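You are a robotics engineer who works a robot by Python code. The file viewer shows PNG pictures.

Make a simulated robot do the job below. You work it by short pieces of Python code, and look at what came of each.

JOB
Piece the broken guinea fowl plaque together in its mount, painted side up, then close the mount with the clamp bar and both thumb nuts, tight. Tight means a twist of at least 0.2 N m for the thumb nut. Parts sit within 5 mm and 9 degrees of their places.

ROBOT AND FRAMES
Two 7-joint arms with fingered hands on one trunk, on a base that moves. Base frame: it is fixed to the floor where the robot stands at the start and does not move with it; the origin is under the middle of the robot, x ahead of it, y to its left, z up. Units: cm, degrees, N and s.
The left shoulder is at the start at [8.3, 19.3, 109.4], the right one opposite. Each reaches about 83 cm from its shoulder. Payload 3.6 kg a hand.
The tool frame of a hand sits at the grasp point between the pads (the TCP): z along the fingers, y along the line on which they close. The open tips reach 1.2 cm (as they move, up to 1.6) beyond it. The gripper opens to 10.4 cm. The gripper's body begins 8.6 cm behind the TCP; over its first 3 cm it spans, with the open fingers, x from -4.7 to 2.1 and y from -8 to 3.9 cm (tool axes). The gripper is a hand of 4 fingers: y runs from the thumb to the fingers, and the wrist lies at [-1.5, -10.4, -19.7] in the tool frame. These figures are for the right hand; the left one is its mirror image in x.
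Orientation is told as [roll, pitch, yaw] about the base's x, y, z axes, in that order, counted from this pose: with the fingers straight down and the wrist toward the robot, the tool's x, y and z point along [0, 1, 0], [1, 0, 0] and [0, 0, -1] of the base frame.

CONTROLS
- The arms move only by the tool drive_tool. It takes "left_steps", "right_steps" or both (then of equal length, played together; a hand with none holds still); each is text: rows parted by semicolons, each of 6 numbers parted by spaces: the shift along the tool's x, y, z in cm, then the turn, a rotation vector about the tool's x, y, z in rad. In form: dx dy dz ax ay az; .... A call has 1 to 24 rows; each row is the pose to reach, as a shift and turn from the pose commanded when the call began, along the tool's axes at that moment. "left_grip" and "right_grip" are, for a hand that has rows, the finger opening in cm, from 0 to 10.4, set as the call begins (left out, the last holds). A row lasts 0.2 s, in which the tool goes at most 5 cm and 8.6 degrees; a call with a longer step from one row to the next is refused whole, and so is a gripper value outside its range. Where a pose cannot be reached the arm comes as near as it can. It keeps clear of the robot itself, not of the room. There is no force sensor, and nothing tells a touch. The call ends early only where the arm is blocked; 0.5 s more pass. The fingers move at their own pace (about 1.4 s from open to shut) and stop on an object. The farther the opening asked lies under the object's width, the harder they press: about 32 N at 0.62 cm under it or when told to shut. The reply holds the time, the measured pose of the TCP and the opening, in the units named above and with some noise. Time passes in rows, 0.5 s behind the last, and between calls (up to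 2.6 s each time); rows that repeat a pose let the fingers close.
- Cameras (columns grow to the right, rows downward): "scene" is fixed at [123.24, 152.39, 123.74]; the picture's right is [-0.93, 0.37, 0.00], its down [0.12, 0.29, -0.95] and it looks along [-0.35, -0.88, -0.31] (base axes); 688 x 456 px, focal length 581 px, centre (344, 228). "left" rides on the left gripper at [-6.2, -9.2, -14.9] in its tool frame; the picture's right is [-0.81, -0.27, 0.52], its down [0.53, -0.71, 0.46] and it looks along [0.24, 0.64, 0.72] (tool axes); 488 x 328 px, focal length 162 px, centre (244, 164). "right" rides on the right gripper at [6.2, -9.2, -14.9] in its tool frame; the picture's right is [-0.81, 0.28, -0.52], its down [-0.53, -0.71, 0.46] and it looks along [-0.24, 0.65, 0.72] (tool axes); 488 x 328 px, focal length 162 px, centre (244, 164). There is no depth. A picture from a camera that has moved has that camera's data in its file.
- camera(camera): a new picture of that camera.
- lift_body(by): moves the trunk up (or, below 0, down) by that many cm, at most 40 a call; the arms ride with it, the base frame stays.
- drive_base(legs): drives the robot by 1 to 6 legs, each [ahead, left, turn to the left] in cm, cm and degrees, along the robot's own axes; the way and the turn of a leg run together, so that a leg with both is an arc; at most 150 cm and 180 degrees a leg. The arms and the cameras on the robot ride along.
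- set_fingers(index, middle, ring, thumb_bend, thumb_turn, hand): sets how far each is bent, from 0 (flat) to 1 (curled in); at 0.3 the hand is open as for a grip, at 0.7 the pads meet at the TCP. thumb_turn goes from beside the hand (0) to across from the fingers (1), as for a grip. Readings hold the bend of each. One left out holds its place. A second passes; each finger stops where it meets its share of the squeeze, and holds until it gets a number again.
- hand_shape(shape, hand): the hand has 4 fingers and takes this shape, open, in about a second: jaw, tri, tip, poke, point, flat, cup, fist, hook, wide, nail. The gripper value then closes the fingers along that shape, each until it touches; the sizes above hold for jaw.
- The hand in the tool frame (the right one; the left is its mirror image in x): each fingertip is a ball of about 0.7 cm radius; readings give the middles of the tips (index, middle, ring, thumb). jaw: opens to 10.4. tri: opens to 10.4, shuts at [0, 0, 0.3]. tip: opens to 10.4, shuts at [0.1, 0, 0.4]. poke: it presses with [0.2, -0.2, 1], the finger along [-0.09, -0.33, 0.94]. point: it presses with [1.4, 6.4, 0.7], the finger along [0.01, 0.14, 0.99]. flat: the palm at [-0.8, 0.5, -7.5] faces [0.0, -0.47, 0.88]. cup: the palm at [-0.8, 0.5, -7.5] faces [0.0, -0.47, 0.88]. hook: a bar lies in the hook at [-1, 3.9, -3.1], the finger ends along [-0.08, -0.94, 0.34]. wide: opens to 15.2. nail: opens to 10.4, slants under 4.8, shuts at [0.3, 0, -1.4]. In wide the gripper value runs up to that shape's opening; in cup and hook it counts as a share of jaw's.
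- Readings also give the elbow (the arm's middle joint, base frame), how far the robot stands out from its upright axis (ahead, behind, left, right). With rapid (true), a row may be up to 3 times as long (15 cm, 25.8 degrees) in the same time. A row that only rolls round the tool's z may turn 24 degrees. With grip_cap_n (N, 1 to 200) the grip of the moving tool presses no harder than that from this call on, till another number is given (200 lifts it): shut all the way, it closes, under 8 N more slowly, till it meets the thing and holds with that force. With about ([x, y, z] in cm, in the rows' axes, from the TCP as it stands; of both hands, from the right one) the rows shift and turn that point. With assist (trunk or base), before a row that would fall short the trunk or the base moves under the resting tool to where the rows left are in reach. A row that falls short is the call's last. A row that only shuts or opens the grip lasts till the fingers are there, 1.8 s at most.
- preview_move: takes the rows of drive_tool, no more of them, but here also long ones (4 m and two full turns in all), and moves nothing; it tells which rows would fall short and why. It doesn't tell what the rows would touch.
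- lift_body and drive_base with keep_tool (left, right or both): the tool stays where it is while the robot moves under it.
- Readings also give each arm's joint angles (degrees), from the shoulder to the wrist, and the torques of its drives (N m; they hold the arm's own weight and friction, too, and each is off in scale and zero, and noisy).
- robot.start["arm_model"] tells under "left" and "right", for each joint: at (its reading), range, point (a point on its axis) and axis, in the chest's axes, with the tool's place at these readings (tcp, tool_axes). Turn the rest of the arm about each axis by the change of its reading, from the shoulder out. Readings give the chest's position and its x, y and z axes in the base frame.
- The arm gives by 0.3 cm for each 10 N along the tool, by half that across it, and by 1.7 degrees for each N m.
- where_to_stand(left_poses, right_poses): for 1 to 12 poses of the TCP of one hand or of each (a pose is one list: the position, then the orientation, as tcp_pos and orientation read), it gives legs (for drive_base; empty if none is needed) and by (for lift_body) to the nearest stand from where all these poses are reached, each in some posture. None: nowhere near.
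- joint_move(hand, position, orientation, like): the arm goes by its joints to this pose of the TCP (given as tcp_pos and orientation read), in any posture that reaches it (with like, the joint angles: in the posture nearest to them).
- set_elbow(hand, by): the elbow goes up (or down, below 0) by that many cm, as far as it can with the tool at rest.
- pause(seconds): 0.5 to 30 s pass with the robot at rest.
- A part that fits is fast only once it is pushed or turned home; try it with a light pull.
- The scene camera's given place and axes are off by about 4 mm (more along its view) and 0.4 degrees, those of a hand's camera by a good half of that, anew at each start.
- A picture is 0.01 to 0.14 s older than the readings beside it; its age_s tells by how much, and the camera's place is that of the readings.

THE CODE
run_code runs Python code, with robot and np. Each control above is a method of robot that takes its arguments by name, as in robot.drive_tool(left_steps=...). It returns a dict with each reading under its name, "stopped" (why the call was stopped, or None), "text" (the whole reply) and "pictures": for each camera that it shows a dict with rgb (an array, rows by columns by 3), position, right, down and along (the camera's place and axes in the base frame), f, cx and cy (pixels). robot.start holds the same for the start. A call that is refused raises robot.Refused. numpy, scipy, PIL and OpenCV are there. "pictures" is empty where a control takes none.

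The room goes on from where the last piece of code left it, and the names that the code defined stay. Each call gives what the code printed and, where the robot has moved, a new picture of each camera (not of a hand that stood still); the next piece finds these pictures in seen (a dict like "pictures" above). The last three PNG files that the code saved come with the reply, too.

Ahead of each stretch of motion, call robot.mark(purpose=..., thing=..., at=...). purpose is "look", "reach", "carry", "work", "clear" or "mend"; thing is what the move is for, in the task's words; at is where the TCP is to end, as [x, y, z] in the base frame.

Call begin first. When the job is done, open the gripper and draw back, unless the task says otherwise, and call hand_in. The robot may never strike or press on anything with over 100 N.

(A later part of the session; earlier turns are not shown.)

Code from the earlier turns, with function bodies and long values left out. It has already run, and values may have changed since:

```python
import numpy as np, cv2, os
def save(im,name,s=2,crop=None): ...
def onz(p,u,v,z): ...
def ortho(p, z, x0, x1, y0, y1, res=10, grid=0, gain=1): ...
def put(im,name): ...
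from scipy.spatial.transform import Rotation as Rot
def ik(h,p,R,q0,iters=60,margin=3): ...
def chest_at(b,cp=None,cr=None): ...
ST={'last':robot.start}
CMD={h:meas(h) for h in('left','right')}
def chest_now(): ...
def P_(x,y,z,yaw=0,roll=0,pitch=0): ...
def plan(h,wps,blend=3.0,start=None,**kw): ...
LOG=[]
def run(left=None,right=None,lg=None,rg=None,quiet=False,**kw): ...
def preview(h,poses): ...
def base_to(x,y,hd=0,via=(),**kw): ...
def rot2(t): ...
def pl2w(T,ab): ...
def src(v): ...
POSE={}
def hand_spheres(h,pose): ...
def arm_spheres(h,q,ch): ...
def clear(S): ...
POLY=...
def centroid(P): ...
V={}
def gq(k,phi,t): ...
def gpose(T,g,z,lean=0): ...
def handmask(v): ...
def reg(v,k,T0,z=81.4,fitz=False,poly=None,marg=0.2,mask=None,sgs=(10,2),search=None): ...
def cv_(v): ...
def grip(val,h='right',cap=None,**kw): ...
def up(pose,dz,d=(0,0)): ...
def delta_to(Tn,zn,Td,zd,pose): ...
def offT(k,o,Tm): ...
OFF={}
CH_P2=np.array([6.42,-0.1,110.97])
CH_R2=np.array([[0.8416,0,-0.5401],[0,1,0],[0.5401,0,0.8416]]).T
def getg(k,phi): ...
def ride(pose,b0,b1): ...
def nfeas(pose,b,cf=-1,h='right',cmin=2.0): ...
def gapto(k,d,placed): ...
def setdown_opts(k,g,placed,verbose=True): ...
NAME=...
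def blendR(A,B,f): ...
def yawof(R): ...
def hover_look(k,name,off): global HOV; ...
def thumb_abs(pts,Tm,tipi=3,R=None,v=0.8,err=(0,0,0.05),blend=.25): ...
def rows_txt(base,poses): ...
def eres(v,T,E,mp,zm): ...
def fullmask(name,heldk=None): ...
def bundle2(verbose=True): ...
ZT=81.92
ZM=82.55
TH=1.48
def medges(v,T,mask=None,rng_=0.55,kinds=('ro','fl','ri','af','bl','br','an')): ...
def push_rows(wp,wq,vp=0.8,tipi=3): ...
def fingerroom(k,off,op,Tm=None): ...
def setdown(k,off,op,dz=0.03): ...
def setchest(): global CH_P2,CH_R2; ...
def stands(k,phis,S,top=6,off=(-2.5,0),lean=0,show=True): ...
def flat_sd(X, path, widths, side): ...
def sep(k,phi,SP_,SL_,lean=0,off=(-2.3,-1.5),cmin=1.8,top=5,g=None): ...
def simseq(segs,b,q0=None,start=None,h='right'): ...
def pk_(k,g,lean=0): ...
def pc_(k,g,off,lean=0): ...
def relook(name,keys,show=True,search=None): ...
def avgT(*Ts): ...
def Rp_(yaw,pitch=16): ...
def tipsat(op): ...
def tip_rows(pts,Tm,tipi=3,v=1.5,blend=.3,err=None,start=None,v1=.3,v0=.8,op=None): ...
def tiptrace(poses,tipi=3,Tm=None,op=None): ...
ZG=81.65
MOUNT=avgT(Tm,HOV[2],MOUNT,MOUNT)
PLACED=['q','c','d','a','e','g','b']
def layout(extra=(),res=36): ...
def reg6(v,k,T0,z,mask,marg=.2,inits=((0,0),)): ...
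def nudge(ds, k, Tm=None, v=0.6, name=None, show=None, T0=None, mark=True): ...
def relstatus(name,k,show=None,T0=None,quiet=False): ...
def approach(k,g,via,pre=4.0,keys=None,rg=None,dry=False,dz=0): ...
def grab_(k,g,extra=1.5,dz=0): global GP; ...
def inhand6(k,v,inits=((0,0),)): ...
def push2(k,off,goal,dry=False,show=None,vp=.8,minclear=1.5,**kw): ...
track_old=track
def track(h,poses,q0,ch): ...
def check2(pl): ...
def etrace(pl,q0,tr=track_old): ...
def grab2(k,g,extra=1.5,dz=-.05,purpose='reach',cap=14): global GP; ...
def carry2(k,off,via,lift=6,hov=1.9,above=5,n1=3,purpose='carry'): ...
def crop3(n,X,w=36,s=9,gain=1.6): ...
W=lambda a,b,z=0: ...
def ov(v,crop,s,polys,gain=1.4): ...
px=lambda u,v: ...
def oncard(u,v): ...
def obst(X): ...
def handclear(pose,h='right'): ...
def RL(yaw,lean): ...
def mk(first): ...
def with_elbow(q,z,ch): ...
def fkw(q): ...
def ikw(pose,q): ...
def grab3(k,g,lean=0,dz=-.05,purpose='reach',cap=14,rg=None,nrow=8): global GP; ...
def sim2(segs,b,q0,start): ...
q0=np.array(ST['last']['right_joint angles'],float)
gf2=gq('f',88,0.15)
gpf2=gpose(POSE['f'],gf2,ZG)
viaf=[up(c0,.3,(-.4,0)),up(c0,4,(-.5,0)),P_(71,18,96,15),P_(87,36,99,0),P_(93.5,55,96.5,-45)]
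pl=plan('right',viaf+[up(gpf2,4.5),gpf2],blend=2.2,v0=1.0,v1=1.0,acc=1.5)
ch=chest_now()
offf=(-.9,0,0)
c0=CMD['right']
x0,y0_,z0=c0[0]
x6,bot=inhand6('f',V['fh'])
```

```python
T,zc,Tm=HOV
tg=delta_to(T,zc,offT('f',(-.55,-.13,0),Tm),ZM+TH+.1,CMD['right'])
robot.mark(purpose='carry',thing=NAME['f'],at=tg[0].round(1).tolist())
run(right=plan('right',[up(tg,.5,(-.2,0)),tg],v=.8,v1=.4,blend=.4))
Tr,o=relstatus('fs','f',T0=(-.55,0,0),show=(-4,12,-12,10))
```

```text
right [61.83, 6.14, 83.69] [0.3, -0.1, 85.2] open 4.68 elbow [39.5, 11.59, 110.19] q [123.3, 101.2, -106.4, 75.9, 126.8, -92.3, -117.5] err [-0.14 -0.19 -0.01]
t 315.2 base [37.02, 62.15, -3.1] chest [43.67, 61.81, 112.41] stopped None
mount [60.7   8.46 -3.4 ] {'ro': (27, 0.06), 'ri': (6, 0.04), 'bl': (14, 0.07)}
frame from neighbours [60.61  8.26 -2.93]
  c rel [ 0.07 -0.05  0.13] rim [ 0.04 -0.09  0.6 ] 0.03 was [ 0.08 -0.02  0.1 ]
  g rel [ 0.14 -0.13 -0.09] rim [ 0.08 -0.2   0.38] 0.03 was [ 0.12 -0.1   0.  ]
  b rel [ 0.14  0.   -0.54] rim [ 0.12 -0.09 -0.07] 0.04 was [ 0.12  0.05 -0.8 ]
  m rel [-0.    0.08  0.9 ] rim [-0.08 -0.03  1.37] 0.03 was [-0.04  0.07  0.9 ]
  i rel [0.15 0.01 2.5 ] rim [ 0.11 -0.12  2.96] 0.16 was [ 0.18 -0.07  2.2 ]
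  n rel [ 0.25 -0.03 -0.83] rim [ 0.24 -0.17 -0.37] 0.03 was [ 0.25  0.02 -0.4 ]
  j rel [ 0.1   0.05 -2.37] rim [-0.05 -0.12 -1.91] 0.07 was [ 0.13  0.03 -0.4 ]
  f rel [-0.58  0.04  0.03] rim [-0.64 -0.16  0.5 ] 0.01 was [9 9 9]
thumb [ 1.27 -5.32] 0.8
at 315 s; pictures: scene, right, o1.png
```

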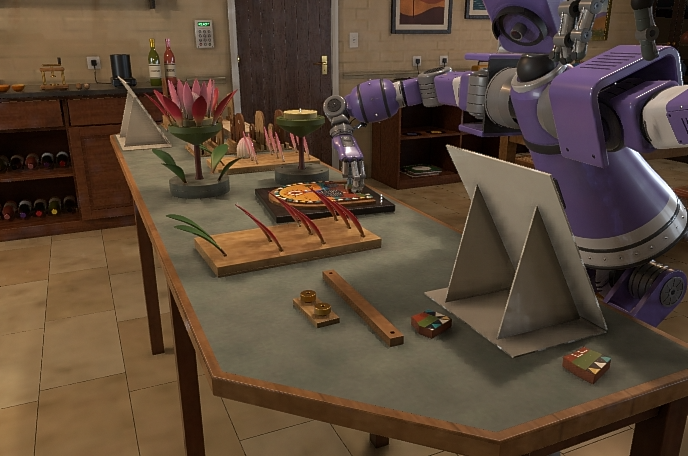

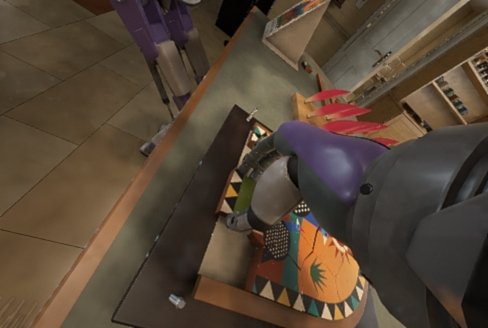

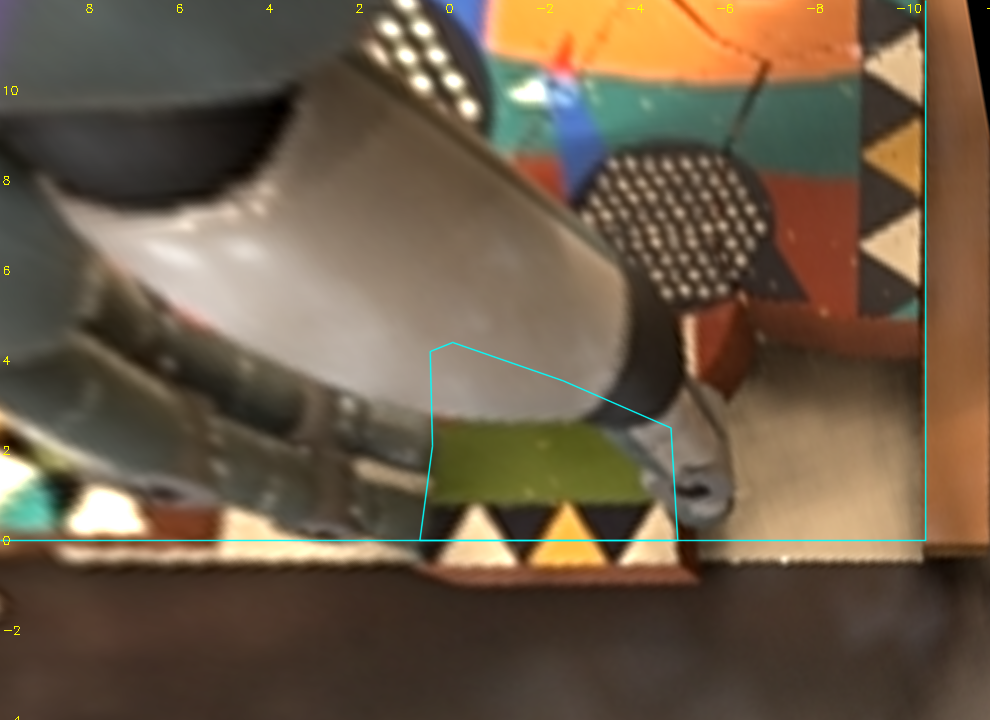

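```python
c0=CMD['right'];d=rot2(MOUNT[2])@[.78,0.0]
robot.mark(purpose='work',thing=NAME['f']+': slide it into its place',at=up(c0,-.1,d)[0].round(1).tolist())
run(right=plan('right',[up(c0,-.1,d)],v=.45,v0=.4,v1=.25,acc=.3),quiet=True);grip(5.7,quiet=True)
Tr,o=relstatus('fp','f',T0=(.15,0,0),show=(-4,12,-12,10))
```

```text
tips [[0.92, 3.56, 0.49], [-0.83, 3.62, 0.38], [-2.46, -0.54, -6.09], [-0.09, -3.75, 0.35]]
mount [60.45  8.39 -3.19] {'ro': (32, 0.0), 'ri': (6, 0.0), 'bl': (16, 0.02)}
frame from neighbours [60.44  8.22 -2.97]
  c rel [ 0.01 -0.05  0.1 ] rim [ 0.02 -0.14  0.32] 0.03 was [ 0.08 -0.02  0.1 ]
  g rel [ 0.09 -0.14 -0.22] rim [ 0.1  -0.25  0.  ] 0.02 was [ 0.12 -0.1   0.  ]
  b rel [ 0.11  0.02 -0.66] rim [ 0.13 -0.1  -0.44] 0.04 was [ 0.12  0.05 -0.8 ]
  m rel [-0.03  0.05  1.21] rim [-0.03 -0.08  1.43] 0.02 was [-0.04  0.07  0.9 ]
  i rel [0.15 0.02 2.83] rim [ 0.16 -0.12  3.05] 0.13 was [ 0.18 -0.07  2.2 ]
  n rel [ 0.25 -0.01 -0.79] rim [ 0.27 -0.15 -0.56] 0.03 was [ 0.25  0.02 -0.4 ]
  j rel [ 0.21  0.04 -0.83] rim [ 0.17 -0.12 -0.61] 0.04 was [ 0.13  0.03 -0.4 ]
  f rel [0.25 0.06 0.07] rim [ 0.25 -0.1   0.29] 0.01 was [9 9 9]
thumb [ 2.25 -5.77] 0.77
at 317 s; pictures: scene, right, o1.png
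```

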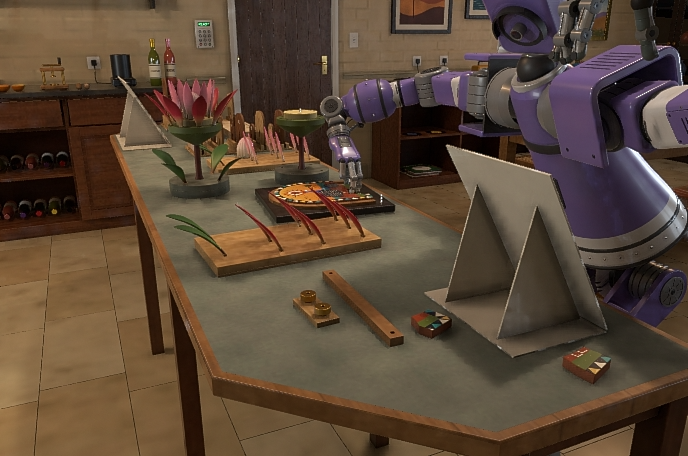

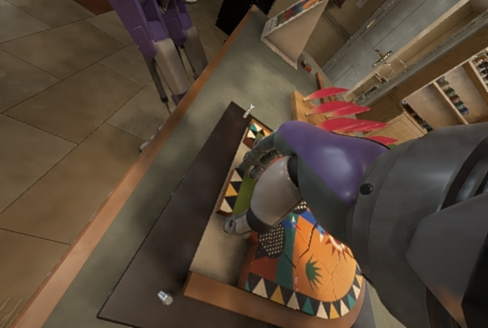

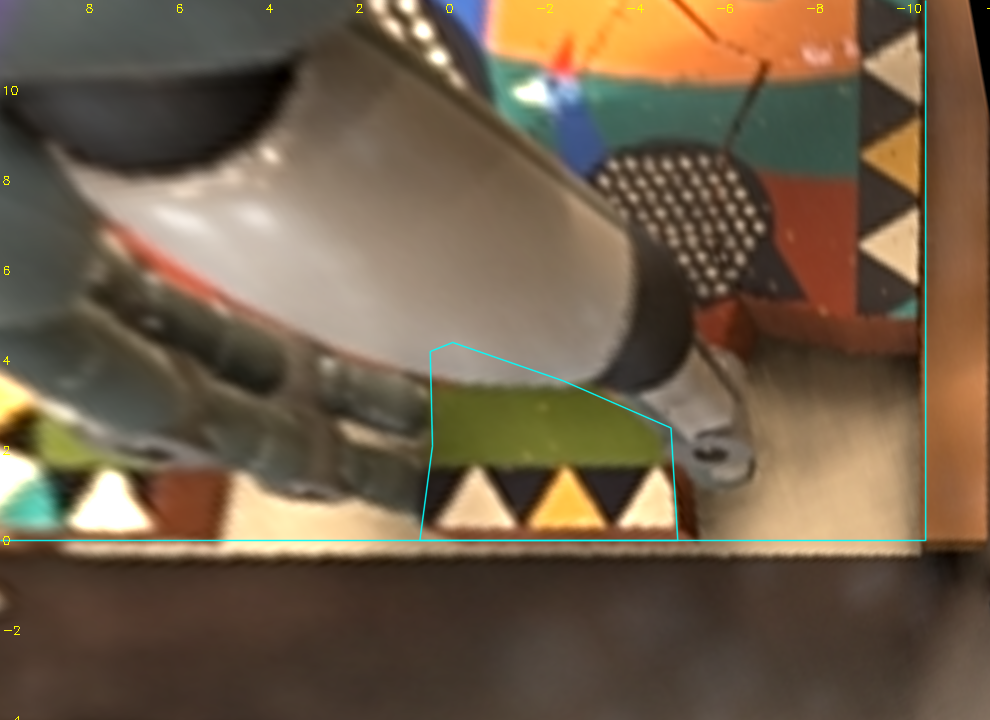

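```python
PLACED.append('f');OFF['f']=(.25,.03,.1);setchest();B=tuple(ST['last']['robot x, y, heading']);q0=np.array(ST['last']['right_joint angles'],float);c0=CMD['right']
for phi in(168,174,-180):
    g=getg('k',phi);print(phi,g['t'],g['ang'],g['tips'].round(2).tolist());setdown_opts('k',g,PLACED)
for s in(2,2.5,2.8,3,3.3,3.6):
    print(s,[(db,round(gapto('k',np.array([-s-.15,db]),PLACED),2)) for db in(0,.1,.2,.3,.4)])
gk=getg('k',174);gpk=gpose(POSE['k'],gk,ZG);sdk=pc_('k',gk,(-3.0,.25))
for Bn in[B,(40,64,5),(42,65,12)]:
    print(Bn);A=P_(70,14,97,80);Q,E=track_old('right',plan('right',[up(c0,4),A]),q0,chest_now());A1=ride(A,B,Bn)
    q,cur=sim2([('reach',[P_(86,40,99,90),P_(86,68,96,105),up(gpk,6),gpk]),('carry',[up(gpk,6),P_(87,68,96,90),P_(90,46,99,30),P_(84,24,98,-50),P_(70,8,93,-130),sdk[0],sdk[1]]),('push',[(sdk[1][0]+[0,0,.8],Rp_(171,-15)),(sdk[1][0]+[3,0,.8],Rp_(171,-15))])],Bn,Q[-1],A1)
```

```text
[  6.67   0.01 112.41] 31.836695003599143
168 0.30000000000000027 [ 7. 12. 12.] [[5.51, -8.8], [-0.7, -8.41], [-0.7, -6.59]]
k 168 open 6.1 (dir,s,gap@1,contact angle,thumb room,centre a) []
174 2.220446049250313e-16 [-4.  6.  6.] [[5.6, -8.17], [-0.7, -8.41], [-0.7, -6.62]]
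k 174 open 5.9 (dir,s,gap@1,contact angle,thumb room,centre a) []
-180 1.2000000000000004 [-5. -0. -0.] [[5.5, -9.03], [-0.7, -9.93], [-0.7, -8.15]]
k -180 open 5.5 (dir,s,gap@1,contact angle,thumb room,centre a) []
2 [(0, np.float64(-0.13)), (0.1, np.float64(-0.23)), (0.2, np.float64(-0.33)), (0.3, np.float64(-0.43)), (0.4, np.float64(-0.53))]
2.5 [(0, np.float64(-0.03)), (0.1, np.float64(-0.11)), (0.2, np.float64(-0.19)), (0.3, np.float64(-0.27)), (0.4, np.float64(-0.36))]
2.8 [(0, np.float64(0.05)), (0.1, np.float64(0.06)), (0.2, np.float64(-0.02)), (0.3, np.float64(-0.1)), (0.4, np.float64(-0.18))]
3 [(0, np.float64(0.05)), (0.1, np.float64(0.15)), (0.2, np.float64(0.1)), (0.3, np.float64(0.02)), (0.4, np.float64(-0.06))]
3.3 [(0, np.float64(0.05)), (0.1, np.float64(0.15)), (0.2, np.float64(0.25)), (0.3, np.float64(0.2)), (0.4, np.float64(0.12))]
3.6 [(0, np.float64(0.05)), (0.1, np.float64(0.15)), (0.2, np.float64(0.25)), (0.3, np.float64(0.35)), (0.4, np.float64(0.29))]
(37.02, 62.15, -3.1)
  reach   rows 20 err 0.0 card 4.0 q [ 115.   -3. -101.   75.  112.  -49.  -45.] marg [39. 20. 46. 45. 36. 18. 91.] |q6| 49.0 elz 107
  carry   rows 43 err 3.7 A 1.5 q [ 154.   93. -135.   79.   86. -114.  171.] marg [ 1. 21.  1. 20. 47.  1.  1.] |q6| 47.0 elz 110
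  push    rows 5 err 0.6 A 2.1 q [ 169.  104. -134.   86.   78. -113.  171.] marg [ 1. 41. 13. 55. 80.  1.  1.] |q6| 113.0 elz 106
(40, 64, 5)
  reach   rows 18 err 0.0 card 4.0 q [ 117.   13. -102.   95.  102.  -43.  -31.] marg [38. 36. 45. 34. 37. 19. 92.] |q6| 43.0 elz 108
  carry   rows 43 err 0.0 A 2.3 q [ 100.  107.  -92.   80.   92. -104.  165.] marg [18. 37. 41. 10. 54.  1.  7.] |q6| 45.0 elz 114
  push    rows 5 err 0.0 A 2.5 q [104. 113. -91.  86.  93. -94. 166.] marg [66. 31. 54. 56. 71. 13.  6.] |q6| 94.0 elz 114
(42, 65, 12)
  reach   rows 16 err 0.0 card 4.0 q [ 117.   25. -103.  107.   93.  -41.  -19.] marg [38. 48. 44. 24. 37. 19. 93.] |q6| 41.0 elz 108
  carry   rows 43 err 0.0 A 2.3 q [ 118.  119. -104.   77.   83. -108.  158.] marg [25. 25. 43.  5. 59.  1. 14.] |q6| 43.0 elz 111
  push    rows 5 err 0.0 A 2.5 q [ 122.  126.  -99.   84.   83. -101.  159.] marg [48. 19. 44. 59. 81.  9. 13.] |q6| 101.0 elz 111
at 317 s; pictures: none, as the robot has not moved
```

```python
print(ST['last']['trunk travel left (down, up)'],robot.start['trunk travel left (down, up)'],robot.start['chest position'],robot.start['chest axes'],ST['last']['chest axes'])
print(sorted({(round(t['chest position'][2]),round(np.degrees(np.arcsin(-np.array(t['chest axes'])[0][2])))) for t in LOG if 'chest position' in t}))
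for phi in(-177,-174,-171,-168):
    for t in(-.3,0,.3,.6):
        g=gq('k',phi,t)
        if g and g['cost']<26: print(phi,t,round(g['cost']),g['ang'],g['tips'].round(2).tolist())
gk=gq('k',-174,0.3);gpk=gpose(POSE['k'],gk,ZG);sdk=pc_('k',gk,(-3.6,.27))
for Bn in[(42,65,12),(43,64,20),(40,64,5)]:
    print(Bn);A=P_(70,14,97,80);Q,E=track_old('right',plan('right',[up(c0,4),A]),q0,chest_now());A1=ride(A,B,Bn)
    q,cur=sim2([('reach',[P_(87,42,99,95),P_(86,68,96,115),up(gpk,6),gpk]),('carry1',[up(gpk,6),P_(87,68,96,100),P_(92,46,99,30),P_(86,22,97.5,-50)]),('carry2',[P_(70,6,90,-115),up(sdk[1],3.5),sdk[1]]),('push',[(sdk[1][0]+[0,0,.8],Rp_(-183,-15)),(sdk[1][0]+[3.6,0,.8],Rp_(-183,-15))])],Bn,Q[-1],A1)
```

```text
[-34.6, 19.0] [-32.5, 21.1] [6.56, -0.04, 110.47] [[0.8388, 0.0, -0.5444], [0.0, 1.0, 0.0], [0.5444, 0.0, 0.8388]] [[0.8485, -0.0428, -0.5275], [0.0504, 0.9987, 0.0], [0.5268, -0.0266, 0.8496]]
[(110, 33), (111, 32), (111, 33), (112, 32), (113, 31), (113, 32), (114, 31)]
-177 -0.3 17 [-13.  -3.  -3.] [[5.75, -7.38], [-0.7, -8.62], [-0.7, -6.84]]
-177 0 16 [-13.  -3.  -3.] [[5.7, -7.68], [-0.7, -8.92], [-0.7, -7.14]]
-177 0.3 17 [-13.  -3.  -3.] [[5.64, -7.99], [-0.7, -9.22], [-0.7, -7.44]]
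-177 0.6 19 [-13.  -3.  -3.] [[5.59, -8.29], [-0.7, -9.52], [-0.7, -7.74]]
-174 -0.3 20 [-16.  -6.  -6.] [[5.78, -7.19], [-0.7, -8.78], [-0.7, -6.99]]
-174 0 19 [-16.  -6.  -6.] [[5.73, -7.5], [-0.7, -9.08], [-0.7, -7.29]]
-174 0.3 20 [-16.  -6.  -6.] [[5.68, -7.81], [-0.7, -9.38], [-0.7, -7.59]]
-174 0.6 21 [-16.  -6.  -6.] [[5.63, -8.12], [-0.7, -9.69], [-0.7, -7.9]]
-171 -0.3 22 [-19.  -9.  -9.] [[5.82, -7.0], [-0.7, -8.95], [-0.7, -7.14]]
-171 0 21 [-19.  -9.  -9.] [[5.76, -7.32], [-0.7, -9.25], [-0.7, -7.45]]
-171 0.3 22 [-19.  -9.  -9.] [[5.71, -7.63], [-0.7, -9.55], [-0.7, -7.75]]
-171 0.6 24 [-19.  -9.  -9.] [[5.66, -7.94], [-0.7, -9.86], [-0.7, -8.06]]
-168 -0.3 25 [-22. -12. -12.] [[5.86, -6.8], [-0.7, -9.12], [-0.7, -7.3]]
-168 0 24 [-22. -12. -12.] [[5.8, -7.12], [-0.7, -9.42], [-0.7, -7.6]]
-168 0.3 25 [-22. -12. -12.] [[5.75, -7.44], [-0.7, -9.73], [-0.7, -7.91]]
(42, 65, 12)
  reach   rows 16 err 0.0 card 3.0 q [ 116.   23. -101.  103.  104.  -47.  -39.] marg [38. 46. 46. 28. 37. 19. 93.] |q6| 47.0 elz 108
  carry1  rows 26 err 0.0 card 3.5 q [ 144.  110.  -94.  129.   58. -100.   73.] marg [25. 37. 47.  9. 51. 15. 99.] |q6| 49.0 elz 108
  carry2  rows 19 err 0.0 A 3.8 q [ 125.  123. -105.   84.   71. -109.  149.] marg [27. 20. 42. 14. 93.  1. 23.] |q6| 101.0 elz 110
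  push    rows 5 err 0.0 A 3.3 q [ 130.  127. -100.   85.   75. -106.  153.] marg [40. 16. 43. 57. 89.  6. 19.] |q6| 106.0 elz 108
(43, 64, 20)
  reach   rows 15 err 0.0 card 3.0 q [ 116.   33. -101.  110.   98.  -45.  -31.] marg [37. 46. 46. 21. 37. 19. 94.] |q6| 45.0 elz 108
  carry1  rows 26 err 0.0 card 3.5 q [138. 124. -85. 133.  59. -99.  71.] marg [ 29.  23.  47.   4.  55.  16. 101.] |q6| 46.0 elz 107
  carry2  rows 19 err 0.0 A 3.8 q [ 127.  136. -104.   84.   66. -111.  144.] marg [32.  6. 43. 10. 97.  1. 28.] |q6| 100.0 elz 109
  push    rows 5 err 0.0 A 3.3 q [ 132.  139.  -97.   84.   70. -108.  147.] marg [38.  4. 45. 58. 94.  5. 25.] |q6| 108.0 elz 107
(40, 64, 5)
  reach   rows 18 err 0.0 card 3.0 q [ 115.   11. -100.   89.  111.  -51.  -49.] marg [39. 34. 47. 38. 36. 18. 91.] |q6| 51.0 elz 107
  carry1  rows 26 err 0.0 card 3.5 q [ 152.   94. -107.  125.   59.  -98.   80.] marg [18. 35. 40. 15. 47. 17. 92.] |q6| 52.0 elz 111
  carry2  rows 19 err 0.0 A 3.8 q [ 117.  111. -102.   86.   79. -108.  157.] marg [18. 34. 38. 18. 85.  1. 15.] |q6| 100.0 elz 111
  push    rows 5 err 0.0 A 3.3 q [ 123.  115. -100.   87.   83. -102.  161.] marg [47. 28. 46. 54. 81.  8. 11.] |q6| 102.0 elz 111
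at 317 s; pictures: none, as the robot has not moved
```

```python
P2,R2=CH_P2.copy(),CH_R2.copy()
CH_P2=P2+[0,0,8];CH_R2=Rot.from_euler('y',-4.3,degrees=True).as_matrix()@R2
gk=gq('k',-177,0.1);gpk=gpose(POSE['k'],gk,ZG);sdk=pc_('k',gk,(-3.6,.27))
for Bn in[(42,65,12),(40,64,5),(37,62,5),B]:
    print(Bn);A=up(c0,14);qA,e=ik('right',*(lambda ch_:(ch_[1].T@(A[0]-ch_[0]),ch_[1].T@A[1]))(chest_at(B,CH_P2,CH_R2)),q0);A1=ride(A,B,Bn)
    q,cur=sim2([('reach',[P_(86,40,99,95),P_(86,68,96,112),up(gpk,6),gpk]),('carry1',[up(gpk,6),P_(87,68,96,100),P_(92,46,98,30),P_(86,22,97,-50)]),('carry2',[P_(70,6,90,-115),up(sdk[1],3.5),sdk[1]]),('push',[(sdk[1][0]+[0,0,.8],Rp_(-183,-15)),(sdk[1][0]+[3.6,0,.8],Rp_(-183,-15))])],Bn,qA,A1)
CH_P2,CH_R2=P2,R2
```

```text
(42, 65, 12)
  reach   rows 18 err 0.0 card 3.4 q [ 106.   21. -110.   96.  102.  -37.  -42.] marg [44. 44. 37. 26. 39. 16. 67.] |q6| 37.0 elz 113
  carry1  rows 26 err 0.0 card 3.9 q [ 137.  113. -110.  130.   47.  -87.   80.] marg [33. 34. 34.  8. 56. 28. 92.] |q6| 38.0 elz 115
  carry2  rows 19 err 0.0 A 3.5 q [ 146.  125. -123.   76.   57. -110.  148.] marg [ 24.  18.  24.  14. 107.   1.  24.] |q6| 88.0 elz 110
  push    rows 5 err 0.0 A 3.5 q [ 149.  130. -115.   80.   60. -105.  149.] marg [ 21.  13.  27.  62. 104.   6.  23.] |q6| 105.0 elz 109
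(40, 64, 5)
  reach   rows 20 err 0.0 card 3.4 q [ 106.    9. -108.   83.  111.  -42.  -53.] marg [45. 32. 39. 35. 38. 16. 66.] |q6| 42.0 elz 112
  carry1  rows 26 err 0.0 card 3.9 q [ 145.   96. -122.  126.   48.  -86.   88.] marg [25. 33. 24. 13. 49. 29. 84.] |q6| 38.0 elz 118
  carry2  rows 19 err 0.0 A 3.5 q [ 151.  113. -136.   79.   66. -108.  157.] marg [19. 32. 11. 18. 98.  1. 15.] |q6| 88.0 elz 112
  push    rows 5 err 0.0 A 3.5 q [ 153.  119. -127.   83.   66. -104.  158.] marg [17. 24. 15. 58. 98.  7. 14.] |q6| 104.0 elz 110
(37, 62, 5)
  reach   rows 21 err 0.0 card 3.4 q [ 104.    4. -106.   72.  116.  -46.  -60.] marg [45. 27. 41. 43. 37. 16. 66.] |q6| 46.0 elz 112
  carry1  rows 26 err 0.0 card 3.9 q [ 151.   87. -130.  122.   51.  -85.   94.] marg [19. 28. 17. 18. 45. 30. 78.] |q6| 35.0 elz 120
  carry2  rows 19 err 0.0 A 3.5 q [ 153.  109. -141.   80.   71. -107.  163.] marg [16. 37.  6. 21. 93.  1.  9.] |q6| 87.0 elz 113
  push    rows 5 err 0.0 A 3.5 q [ 155.  116. -131.   85.   69. -103.  164.] marg [15. 27. 11. 56. 94.  8.  8.] |q6| 103.0 elz 111
(37.02, 62.15, -3.1)
  reach   rows 22 err 0.0 card 3.4 q [ 103.   -8. -106.   61.  119.  -51.  -67.] marg [45. 15. 41. 44. 36. 16. 66.] |q6| 51.0 elz 111
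  carry1  rows 26 err 0.0 card 3.9 q [ 157.   66. -143.  117.   58.  -73.  103.] marg [13. 16.  4. 23. 42. 42. 69.] |q6| 28.0 elz 127
  carry2  rows 19 err 0.0 A 3.5 q [ 141.   88. -146.   79.   90.  -94.  168.] marg [12. 54.  1. 26. 74. 10.  4.] |q6| 75.0 elz 118
  push    rows 5 err 0.0 A 3.5 q [ 149.   97. -141.   84.   84.  -91.  170.] marg [21. 44.  3. 57. 78. 19.  2.] |q6| 91.0 elz 116
at 317 s; pictures: none, as the robot has not moved
```

```python
print('pole',onz(cv_(V['j0']),173,79,0).round(),'door edge',onz(cv_(V['i0']),214,114,0).round(),'door hinge',onz(cv_(V['i0']),182,49,0).round(),'wall',onz(cv_(V['j0']),230,90,0).round(),onz(cv_(V['j0']),60,60,0).round())
relook_=[(n,reg(cv_(V[n]),'l',POSE['l'],z=ZT,mask=handmask(V[n]))[1:]) for n in('j0','jg')];print(relook_,pl2w(POSE['l'],centroid(POLY['l'])),POSE['l'][2])
for phi,ln in((78,10),(72,8),(-6,0),(-12,0)):
    g=getg('l',phi);pk=gpose(POSE['l'],g,ZG,ln);res=[]
    for x in(5,12,20,28,35):
        for y in(75,85,95,105,115,125):
            for h in(-15,0,15,30,45,60):
                n=nfeas(pk,(x,y,h),cmin=1.5)
                if n>=10: res.append((round(np.hypot(x-40,y-63)+abs(h-5)*.4),(x,y,h),n))
    print(phi,ln,handclear(pk),g['ang'],sorted(res)[:9])
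```

```text
pole [ 32. 264.   0.] door edge [161. 181.  -0.] door hinge [155. 267.   0.] wall [ 95. 273.   0.] [-57. 246.   0.]
[('j0', (array([ 66.29,  99.78, -66.37,  81.92]), np.float64(0.023667081634089926))), ('jg', (array([ 66.11,  99.84, -66.41,  81.92]), np.float64(0.024475738963136928)))] [66.33 99.92] -66.29261697168228
78 10 (2.7, 3) [ 4. -5. -5.] [(32, (20, 85, 0), 12), (34, (12, 75, 15), 15), (38, (12, 85, 0), 13), (40, (12, 75, 30), 15), (40, (12, 85, 15), 16), (40, (20, 95, 0), 16), (41, (5, 75, 15), 14), (45, (5, 85, 15), 17), (45, (12, 95, 0), 16)]
72 8 (2.8, 3) [10.  1.  1.] [(32, (20, 85, 0), 12), (34, (12, 75, 15), 16), (38, (12, 85, 0), 14), (40, (12, 75, 30), 16), (40, (12, 85, 15), 16), (40, (20, 95, 0), 16), (41, (5, 75, 15), 12), (45, (5, 85, 15), 17), (45, (12, 95, 0), 16)]
-6 0 (1.8, 1) [ 6. -3. -3.] [(51, (5, 95, 15), 10), (57, (5, 105, 0), 11), (64, (20, 115, -15), 10), (65, (5, 115, 0), 11), (67, (12, 115, -15), 11), (71, (5, 115, -15), 16), (73, (5, 125, 0), 13), (73, (20, 125, -15), 10), (76, (12, 125, -15), 12)]
-12 0 (2.0, 1) [12.  3.  3.] [(57, (5, 105, 0), 11), (59, (5, 75, 60), 11), (65, (5, 115, 0), 11), (67, (12, 115, -15), 10), (71, (5, 115, -15), 13), (72, (12, 105, 60), 10), (73, (5, 125, 0), 12), (76, (12, 125, -15), 11), (77, (5, 105, 60), 18)]
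at 317 s; pictures: none, as the robot has not moved
```

```python
POSE['l']=POSE['l']+np.r_[np.array([66.22,99.82])-pl2w(POSE['l'],centroid(POLY['l'])),0]
gl=gq('l',75,0);print(gl['ang'],gl['tips'].round(2).tolist(),gl['w']);LEANL=9;gpl=gpose(POSE['l'],gl,ZG,LEANL);print(gpl[0],yawof(gpl[1]),handclear(gpl))
A=P_(68,14,97,50);pl0=plan('right',[up(c0,4),A],v0=1.0);Q,E=track_old('right',pl0,q0,chest_now());qA=Q[-1];print(qA.round())
for Bn in[(12,78,18),(14,82,10),(18,86,5),(10,80,25)]:
    A1=ride(A,B,Bn);print(Bn,A1[0].round(),round(yawof(A1[1])))
    q,cur=sim2([('reach',[P_(54,75,99,35),(np.array([56,101,94.]),RL(12,LEANL)),(gpl[0]+[-1,1.2,5],gpl[1]),gpl]),('back',[(gpl[0]+[-1,1.2,5],gpl[1]),(np.array([56,101,94.]),RL(12,LEANL)),(np.array([54,75,99.]),RL(35,LEANL)),(A1[0],RL(yawof(A1[1]),LEANL))])],Bn,qA,A1)
```

```text
[ 7. -2. -2.] [[1.28, -0.19], [2.18, 6.66], [3.88, 6.13]] 5.411695783952565
[66.06 99.79 81.65] 8.70738302831772 (2.8, 3)
[129. 110. -85. 103. 122. -83. -58.]
(12, 78, 18) [58. 44. 97.] 71
  reach   rows 18 err 1.5 card 2.8 q [114.   6. -99.  83.  46. -88.  89.] marg [41. 28. 48.  1. 44.  9. 77.] |q6| 65.0 elz 107
  back    rows 18 err 2.4 card 3.6 q [120. 115. -79. 110. 121. -72. -63.] marg [42. 27. 50.  1. 43.  9. 78.] |q6| 60.0 elz 112
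(14, 82, 10) [55. 42. 97.] 63
  reach   rows 19 err 1.7 card 2.8 q [ 115.    3. -101.   88.   46.  -87.   90.] marg [41. 24. 46.  1. 43. 10. 76.] |q6| 64.0 elz 107
  back    rows 19 err 2.7 card 3.6 q [118. 115. -78. 110. 122. -71. -63.] marg [41. 23. 48.  1. 42. 10. 77.] |q6| 59.0 elz 113
(18, 86, 5) [55. 43. 97.] 58
  reach   rows 19 err 3.4 card 2.8 q [ 115.    3. -101.   99.   45.  -91.   94.] marg [41. 22. 46.  1. 43.  6. 71.] |q6| 64.0 elz 107
  back    rows 19 err 4.3 card 3.5 q [108. 117. -72. 110. 127. -67. -66.] marg [44. 22. 48.  1. 37.  5. 72.] |q6| 53.0 elz 115
(10, 80, 25) [60. 52. 97.] 78
  reach   rows 17 err 1.6 card 2.8 q [111.  21. -94.  92.  42. -91.  88.] marg [41. 35. 53.  1. 44.  5. 78.] |q6| 65.0 elz 105
  back    rows 17 err 2.6 card 3.6 q [119. 115. -78. 110. 122. -72. -63.] marg [47. 30. 55.  1. 42.  4. 79.] |q6| 59.0 elz 112
at 317 s; pictures: none, as the robot has not moved
```

```python
for Bn in[(6,80,18),(7,84,12),(9,82,15),(4,78,22)]:
    A1=ride(A,B,Bn);print(Bn,A1[0].round(),round(yawof(A1[1])))
    w=[(np.array([56,72,99.]),RL(30,4)),(np.array([56.5,100,95.]),RL(12,LEANL)),(gpl[0]+[-1,1.2,5],gpl[1])]
    q,cur=sim2([('reach',w+[gpl]),('back',w[::-1]+[(A1[0],RL(yawof(A1[1]),LEANL))])],Bn,qA,A1)
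    print('   hand on the way',[ (ride(A,B,np.array(B)+(np.array(Bn)-B)*f)[0].round().tolist(),clear(hand_spheres('right',ride(A,B,np.array(B)+(np.array(Bn)-B)*f)))) for f in(.33,.66)])
```

```text
(6, 80, 18) [52. 46. 97.] 71
  reach   rows 18 err 0.0 card 2.8 q [113.   9. -96.  75.  45. -81.  79.] marg [41. 32. 51.  8. 44. 15. 87.] |q6| 65.0 elz 106
  back    rows 18 err 0.0 card 3.4 q [127. 115. -83. 110. 119. -75. -61.] marg [43. 32. 52.  8. 45. 14. 88.] |q6| 63.0 elz 111
   hand on the way [([63.0, 24.0, 97.0], (14.2, 'mount', 14)), ([58.0, 35.0, 97.0], (15.9, 'mount', 14))]
(7, 84, 12) [49. 46. 97.] 65
  reach   rows 18 err 0.0 card 2.8 q [114.   8. -97.  79.  45. -81.  79.] marg [41. 31. 50.  9. 44. 16. 87.] |q6| 65.0 elz 107
  back    rows 18 err 0.0 card 3.4 q [127. 115. -83. 110. 119. -75. -61.] marg [43. 31. 51.  9. 45. 16. 88.] |q6| 63.0 elz 111
   hand on the way [([62.0, 24.0, 97.0], (14.2, 'mount', 14)), ([56.0, 35.0, 97.0], (16.0, 'mount', 14))]
(9, 82, 15) [53. 46. 97.] 68
  reach   rows 18 err 0.0 card 2.8 q [114.  10. -97.  83.  45. -84.  83.] marg [41. 32. 50.  4. 44. 12. 83.] |q6| 65.0 elz 107
  back    rows 18 err 0.0 card 3.4 q [126. 115. -83. 110. 119. -75. -61.] marg [44. 32. 51.  4. 45. 12. 84.] |q6| 63.0 elz 111
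   hand on the way [([64.0, 24.0, 97.0], (14.2, 'mount', 14)), ([59.0, 35.0, 97.0], (15.9, 'mount', 14))]
(4, 78, 22) [52. 48. 97.] 75
  reach   rows 18 err 0.0 card 2.8 q [113.  11. -95.  70.  45. -80.  77.] marg [41. 33. 52. 10. 44. 15. 90.] |q6| 65.0 elz 106
  back    rows 18 err 0.0 card 3.4 q [127. 115. -83. 110. 119. -75. -61.] marg [43. 32. 53. 10. 45. 15. 90.] |q6| 63.0 elz 111
   hand on the way [([64.0, 24.0, 97.0], (14.2, 'mount', 14)), ([59.0, 35.0, 97.0], (16.2, 'mount', 14))]
at 317 s; pictures: none, as the robot has not moved
```

```python
ims=[ortho(cv_(V[n]),0,-90,60,0,170,res=3,grid=20,gain=1.5) for n in('fh','ih','mh')];put(np.hstack(ims),'t.png');print(ST['last']['stands out'])
```

```text
[41.6, 27.4, 56.0, 71.2]
at 317 s; pictures: t.png
```

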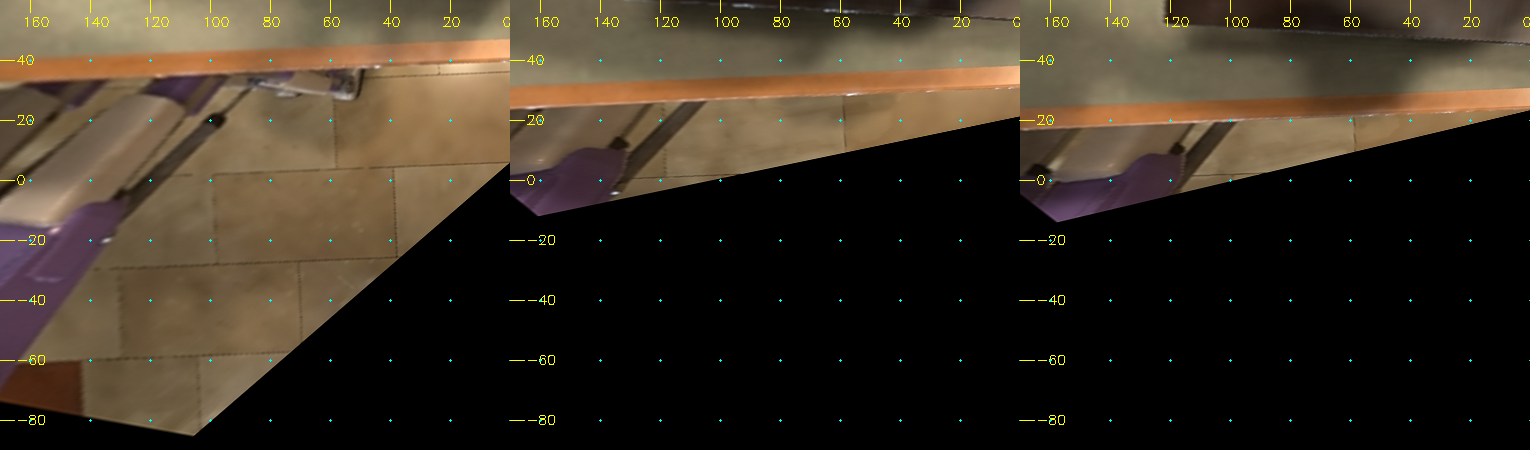

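```python
robot.mark(purpose='reach',thing=NAME['l'],at=gpl[0].round(1).tolist())
A=P_(66,12,97,45);pl0=plan('right',[up(c0,3.5),A],v0=1.0);assert 'every row' in preview('right',pl0) and check2(pl0)>2
run(right=pl0,quiet=True);base_to(6,81,16);setchest()
wl=[(np.array([56,72,99.]),RL(30,4)),(np.array([56.5,100.5,95.]),RL(10,LEANL)),(gpl[0]+[-1,1.2,5],gpl[1])]
pl=plan('right',wl,blend=2.5,v1=1.0);ch=chest_now();etrace(pl+[gpl],ST['last']['right_joint angles']);check2(pl);print(preview('right',pl+[gpl])[:200])
```

```text
ikerr 0.01 {'table': 6.1, 'mount': 2.5, 'A': 4.7, 'B': 22.0, 'petals': 17.3, 'card': 20.9} [113. 115. -75. 102. 127. -77. -62.] min|q6| 77.0
ikerr 0.0 {'table': 6.1, 'mount': 2.5, 'A': 4.7, 'B': 22.0, 'petals': 17.3, 'card': 20.9} [128. 114. -84. 102. 122. -82. -58.] min|q6| 82.0
left [27.31, 131.43, 122.01] [0.1, -0.4, 17.0] open 10.35 elbow [2.65, 131.85, 116.55] q [10.7, 95.5, 84.0, 102.3, 98.4, -114.1, 19.7] err [0. 0. 0.]
right [50.81, 43.04, 97.11] [-0.1, 0.1, 64.6] open 5.76 elbow [19.34, 33.47, 110.88] q [126.9, 113.2, -82.5, 101.9, 122.0, -82.5, -58.1] err [0. 0. 0.]
t 322.0 base [7.13, 80.77, 16.9] chest [12.93, 82.63, 112.32] stopped None
[  6.09   0.09 112.32] 31.931162348323383
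   0 [51. 45. 97.] [127. 113. -82. 107. 120. -78. -52.] [ 19.  33. 111.] (29.7, 'table', 1) 0.0
   3 [53. 58. 98.] [123. 105. -77. 128. 102. -65.  -8.] [ 24.  34. 112.] (26.8, 'card', 0) 0.0
   6 [56. 70. 99.] [122.  79. -73. 136.  75. -77.  42.] [ 37.  38. 112.] (23.3, 'card', 1) 0.0
   9 [56. 83. 97.] [123.  46. -79. 129.  61. -95.  72.] [ 49.  52. 112.] (17.0, 'card', 4) 0.0
   12 [56. 97. 96.] [ 123.   17.  -84.  107.   56. -103.   84.] [ 51.  67. 112.] (14.2, 'card', 4) 0.0
   15 [ 62. 101.  89.] [119.   9. -90.  85.  49. -93.  80.] [ 50.  72. 109.] (11.5, 'card', 1) 0.0
   18 [ 66. 100.  82.] [112.   9. -94.  76.  44. -83.  78.] [ 50.  72. 106.] (6.6, 'card', 1) 0.0
   18 [ 66. 100.  82.] [112.   9. -94.  76.  44. -83.  78.] [ 50.  72. 106.] (6.6, 'card', 1) 0.0
ikerr 0.02 {'table': 7.4, 'mount': 23.7, 'A': 48.8, 'B': 57.9, 'petals': 23.6, 'card': 3.6} [113.   7. -87.  78.  43. -90.  75.] min|q6| 63.0
ikerr 0.02 {'table': 7.4, 'mount': 23.7, 'A': 48.8, 'B': 57.9, 'petals': 23.6, 'card': 3.6} [116.   7. -91.  78.  47. -88.  77.] min|q6| 65.0
every row is in reach
right fingertips at the last pose, as now bent (base frame): [[69.5, 101.1, 81.1], [69.7, 99.5, 81.4], [65.6, 98.1, 87.6], [62.4, 99.2, 81.4]]
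at 322 s; pictures: scene, right, left
```

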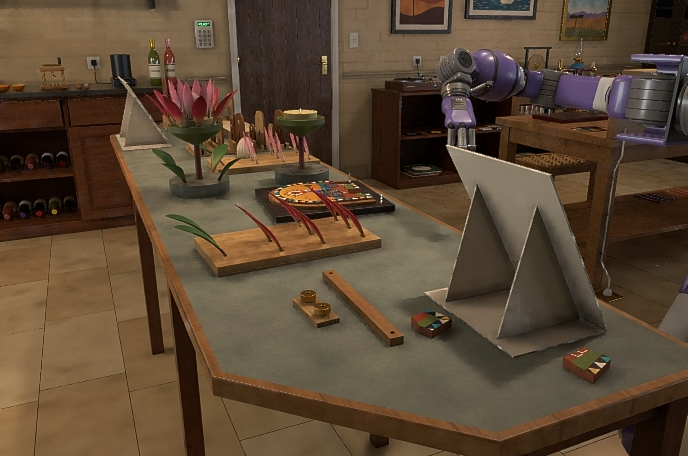

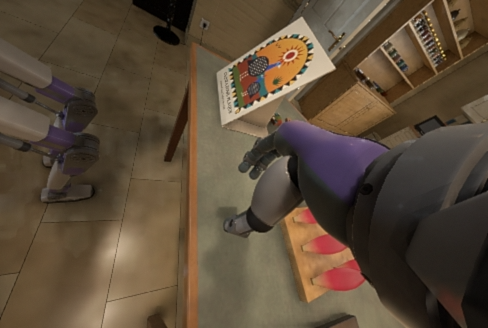

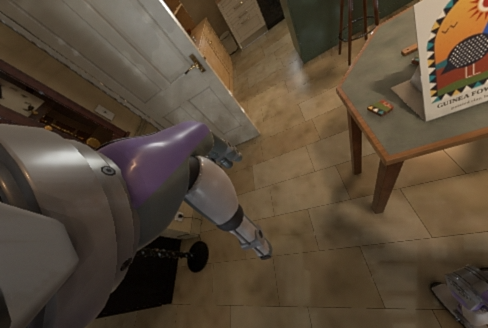

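```python
run(right=pl,rg=7.0);relook('l0',['l'])
r=robot.camera(camera='scene');save(r['pictures']['scene']['rgb'],'s.png',4,(440,120,688,400))
```

```text
right [64.95, 100.79, 86.65] [-8.9, -0.2, 8.6] open 6.96 elbow [50.42, 72.33, 108.58] q [116.8, 7.7, -92.0, 78.6, 47.4, -87.7, 78.1] err [-0.11 -0.2   0.  ]
t 326.0 base [7.1, 80.78, 16.9] chest [12.92, 82.62, 112.34] stopped None
l [ 65.98 100.12 -66.47  81.92] 0.029 change [-0.24  0.3  -0.18]
at 326 s; pictures: scene, right, o1.png, s.png
```

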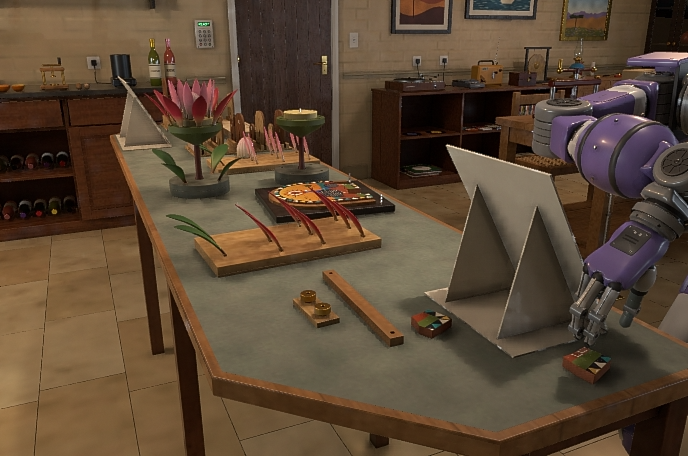

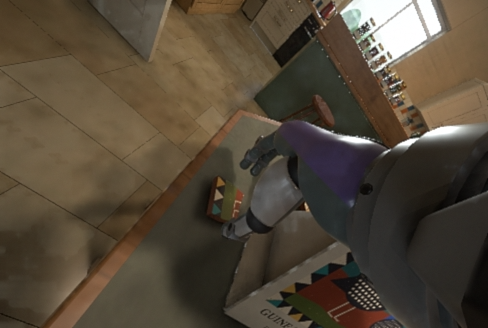

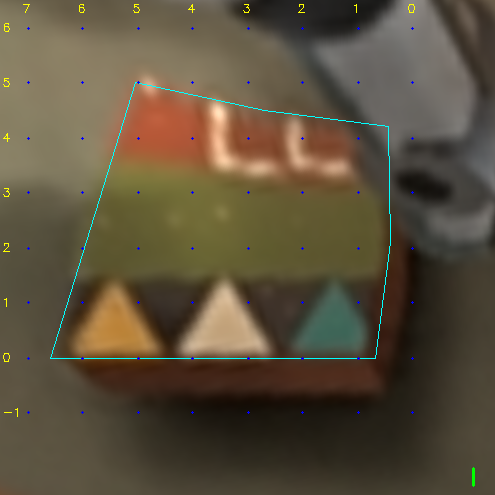

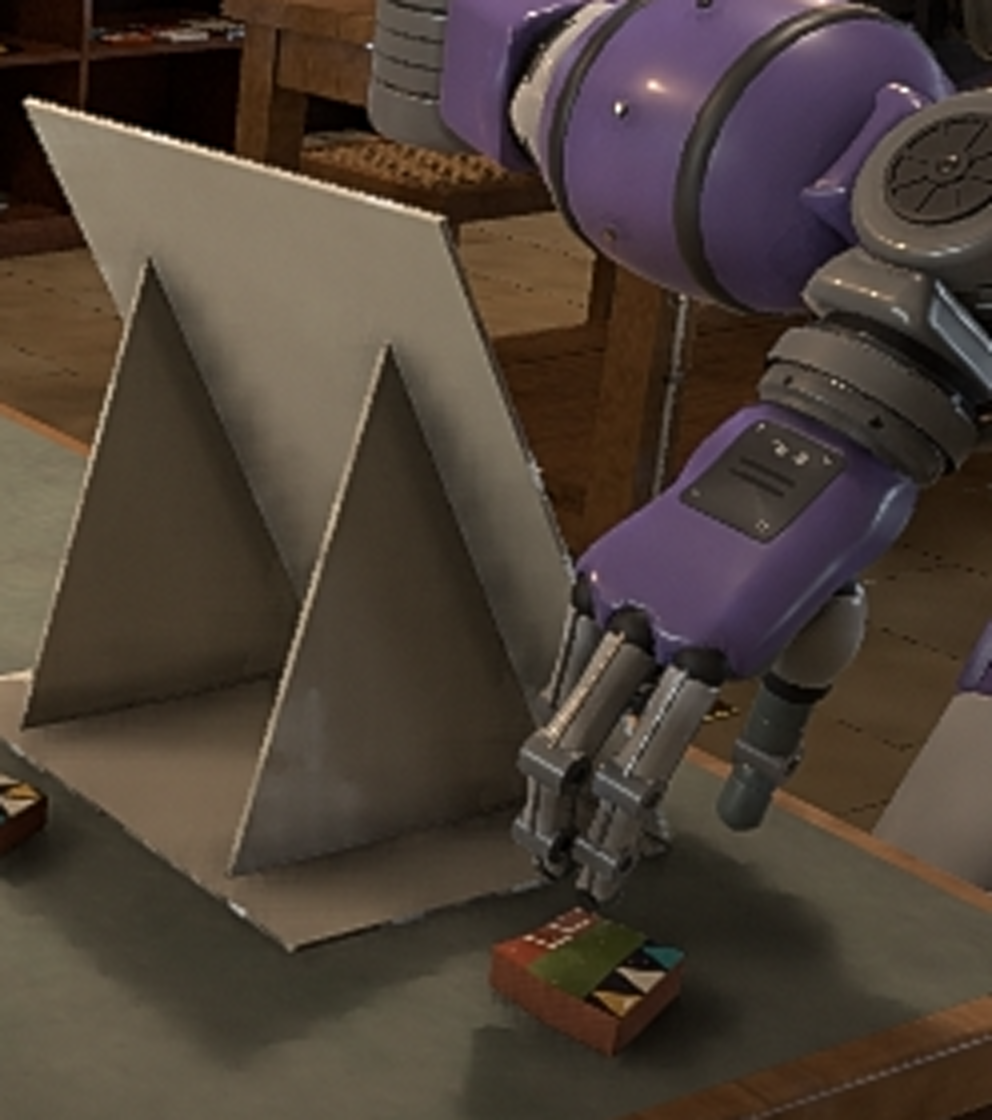

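```python
POSE['l']=POSE['l']+[.05,.1,0]
T=grab3('l',gl,LEANL,dz=-.1)
```

```text
opening 4.79 width 5.41 [[0.94, 3.09, 0.39], [-0.93, 3.01, 0.45], [-2.48, -0.46, -6.45], [0.03, -3.41, 0.3]] [0.52, 0.52, 1.0, 0.52, 1.0]
in hand [ 65.7   99.99 -65.36  81.92] 0.043 moved [-0.33 -0.23] 1.1 opening 4.79 tips z [0.91 0.7  0.93]
right [65.66, 100.33, 81.66] [-8.9, -0.2, 8.6] open 4.79 elbow [49.84, 71.85, 105.52] q [111.8, 8.0, -93.9, 76.0, 43.0, -83.2, 78.9] err [-0.21  0.13  0.11]
t 329.5 base [7.1, 80.78, 16.9] chest [12.93, 82.62, 112.34] stopped None
at 330 s; pictures: scene, right, t.png
```

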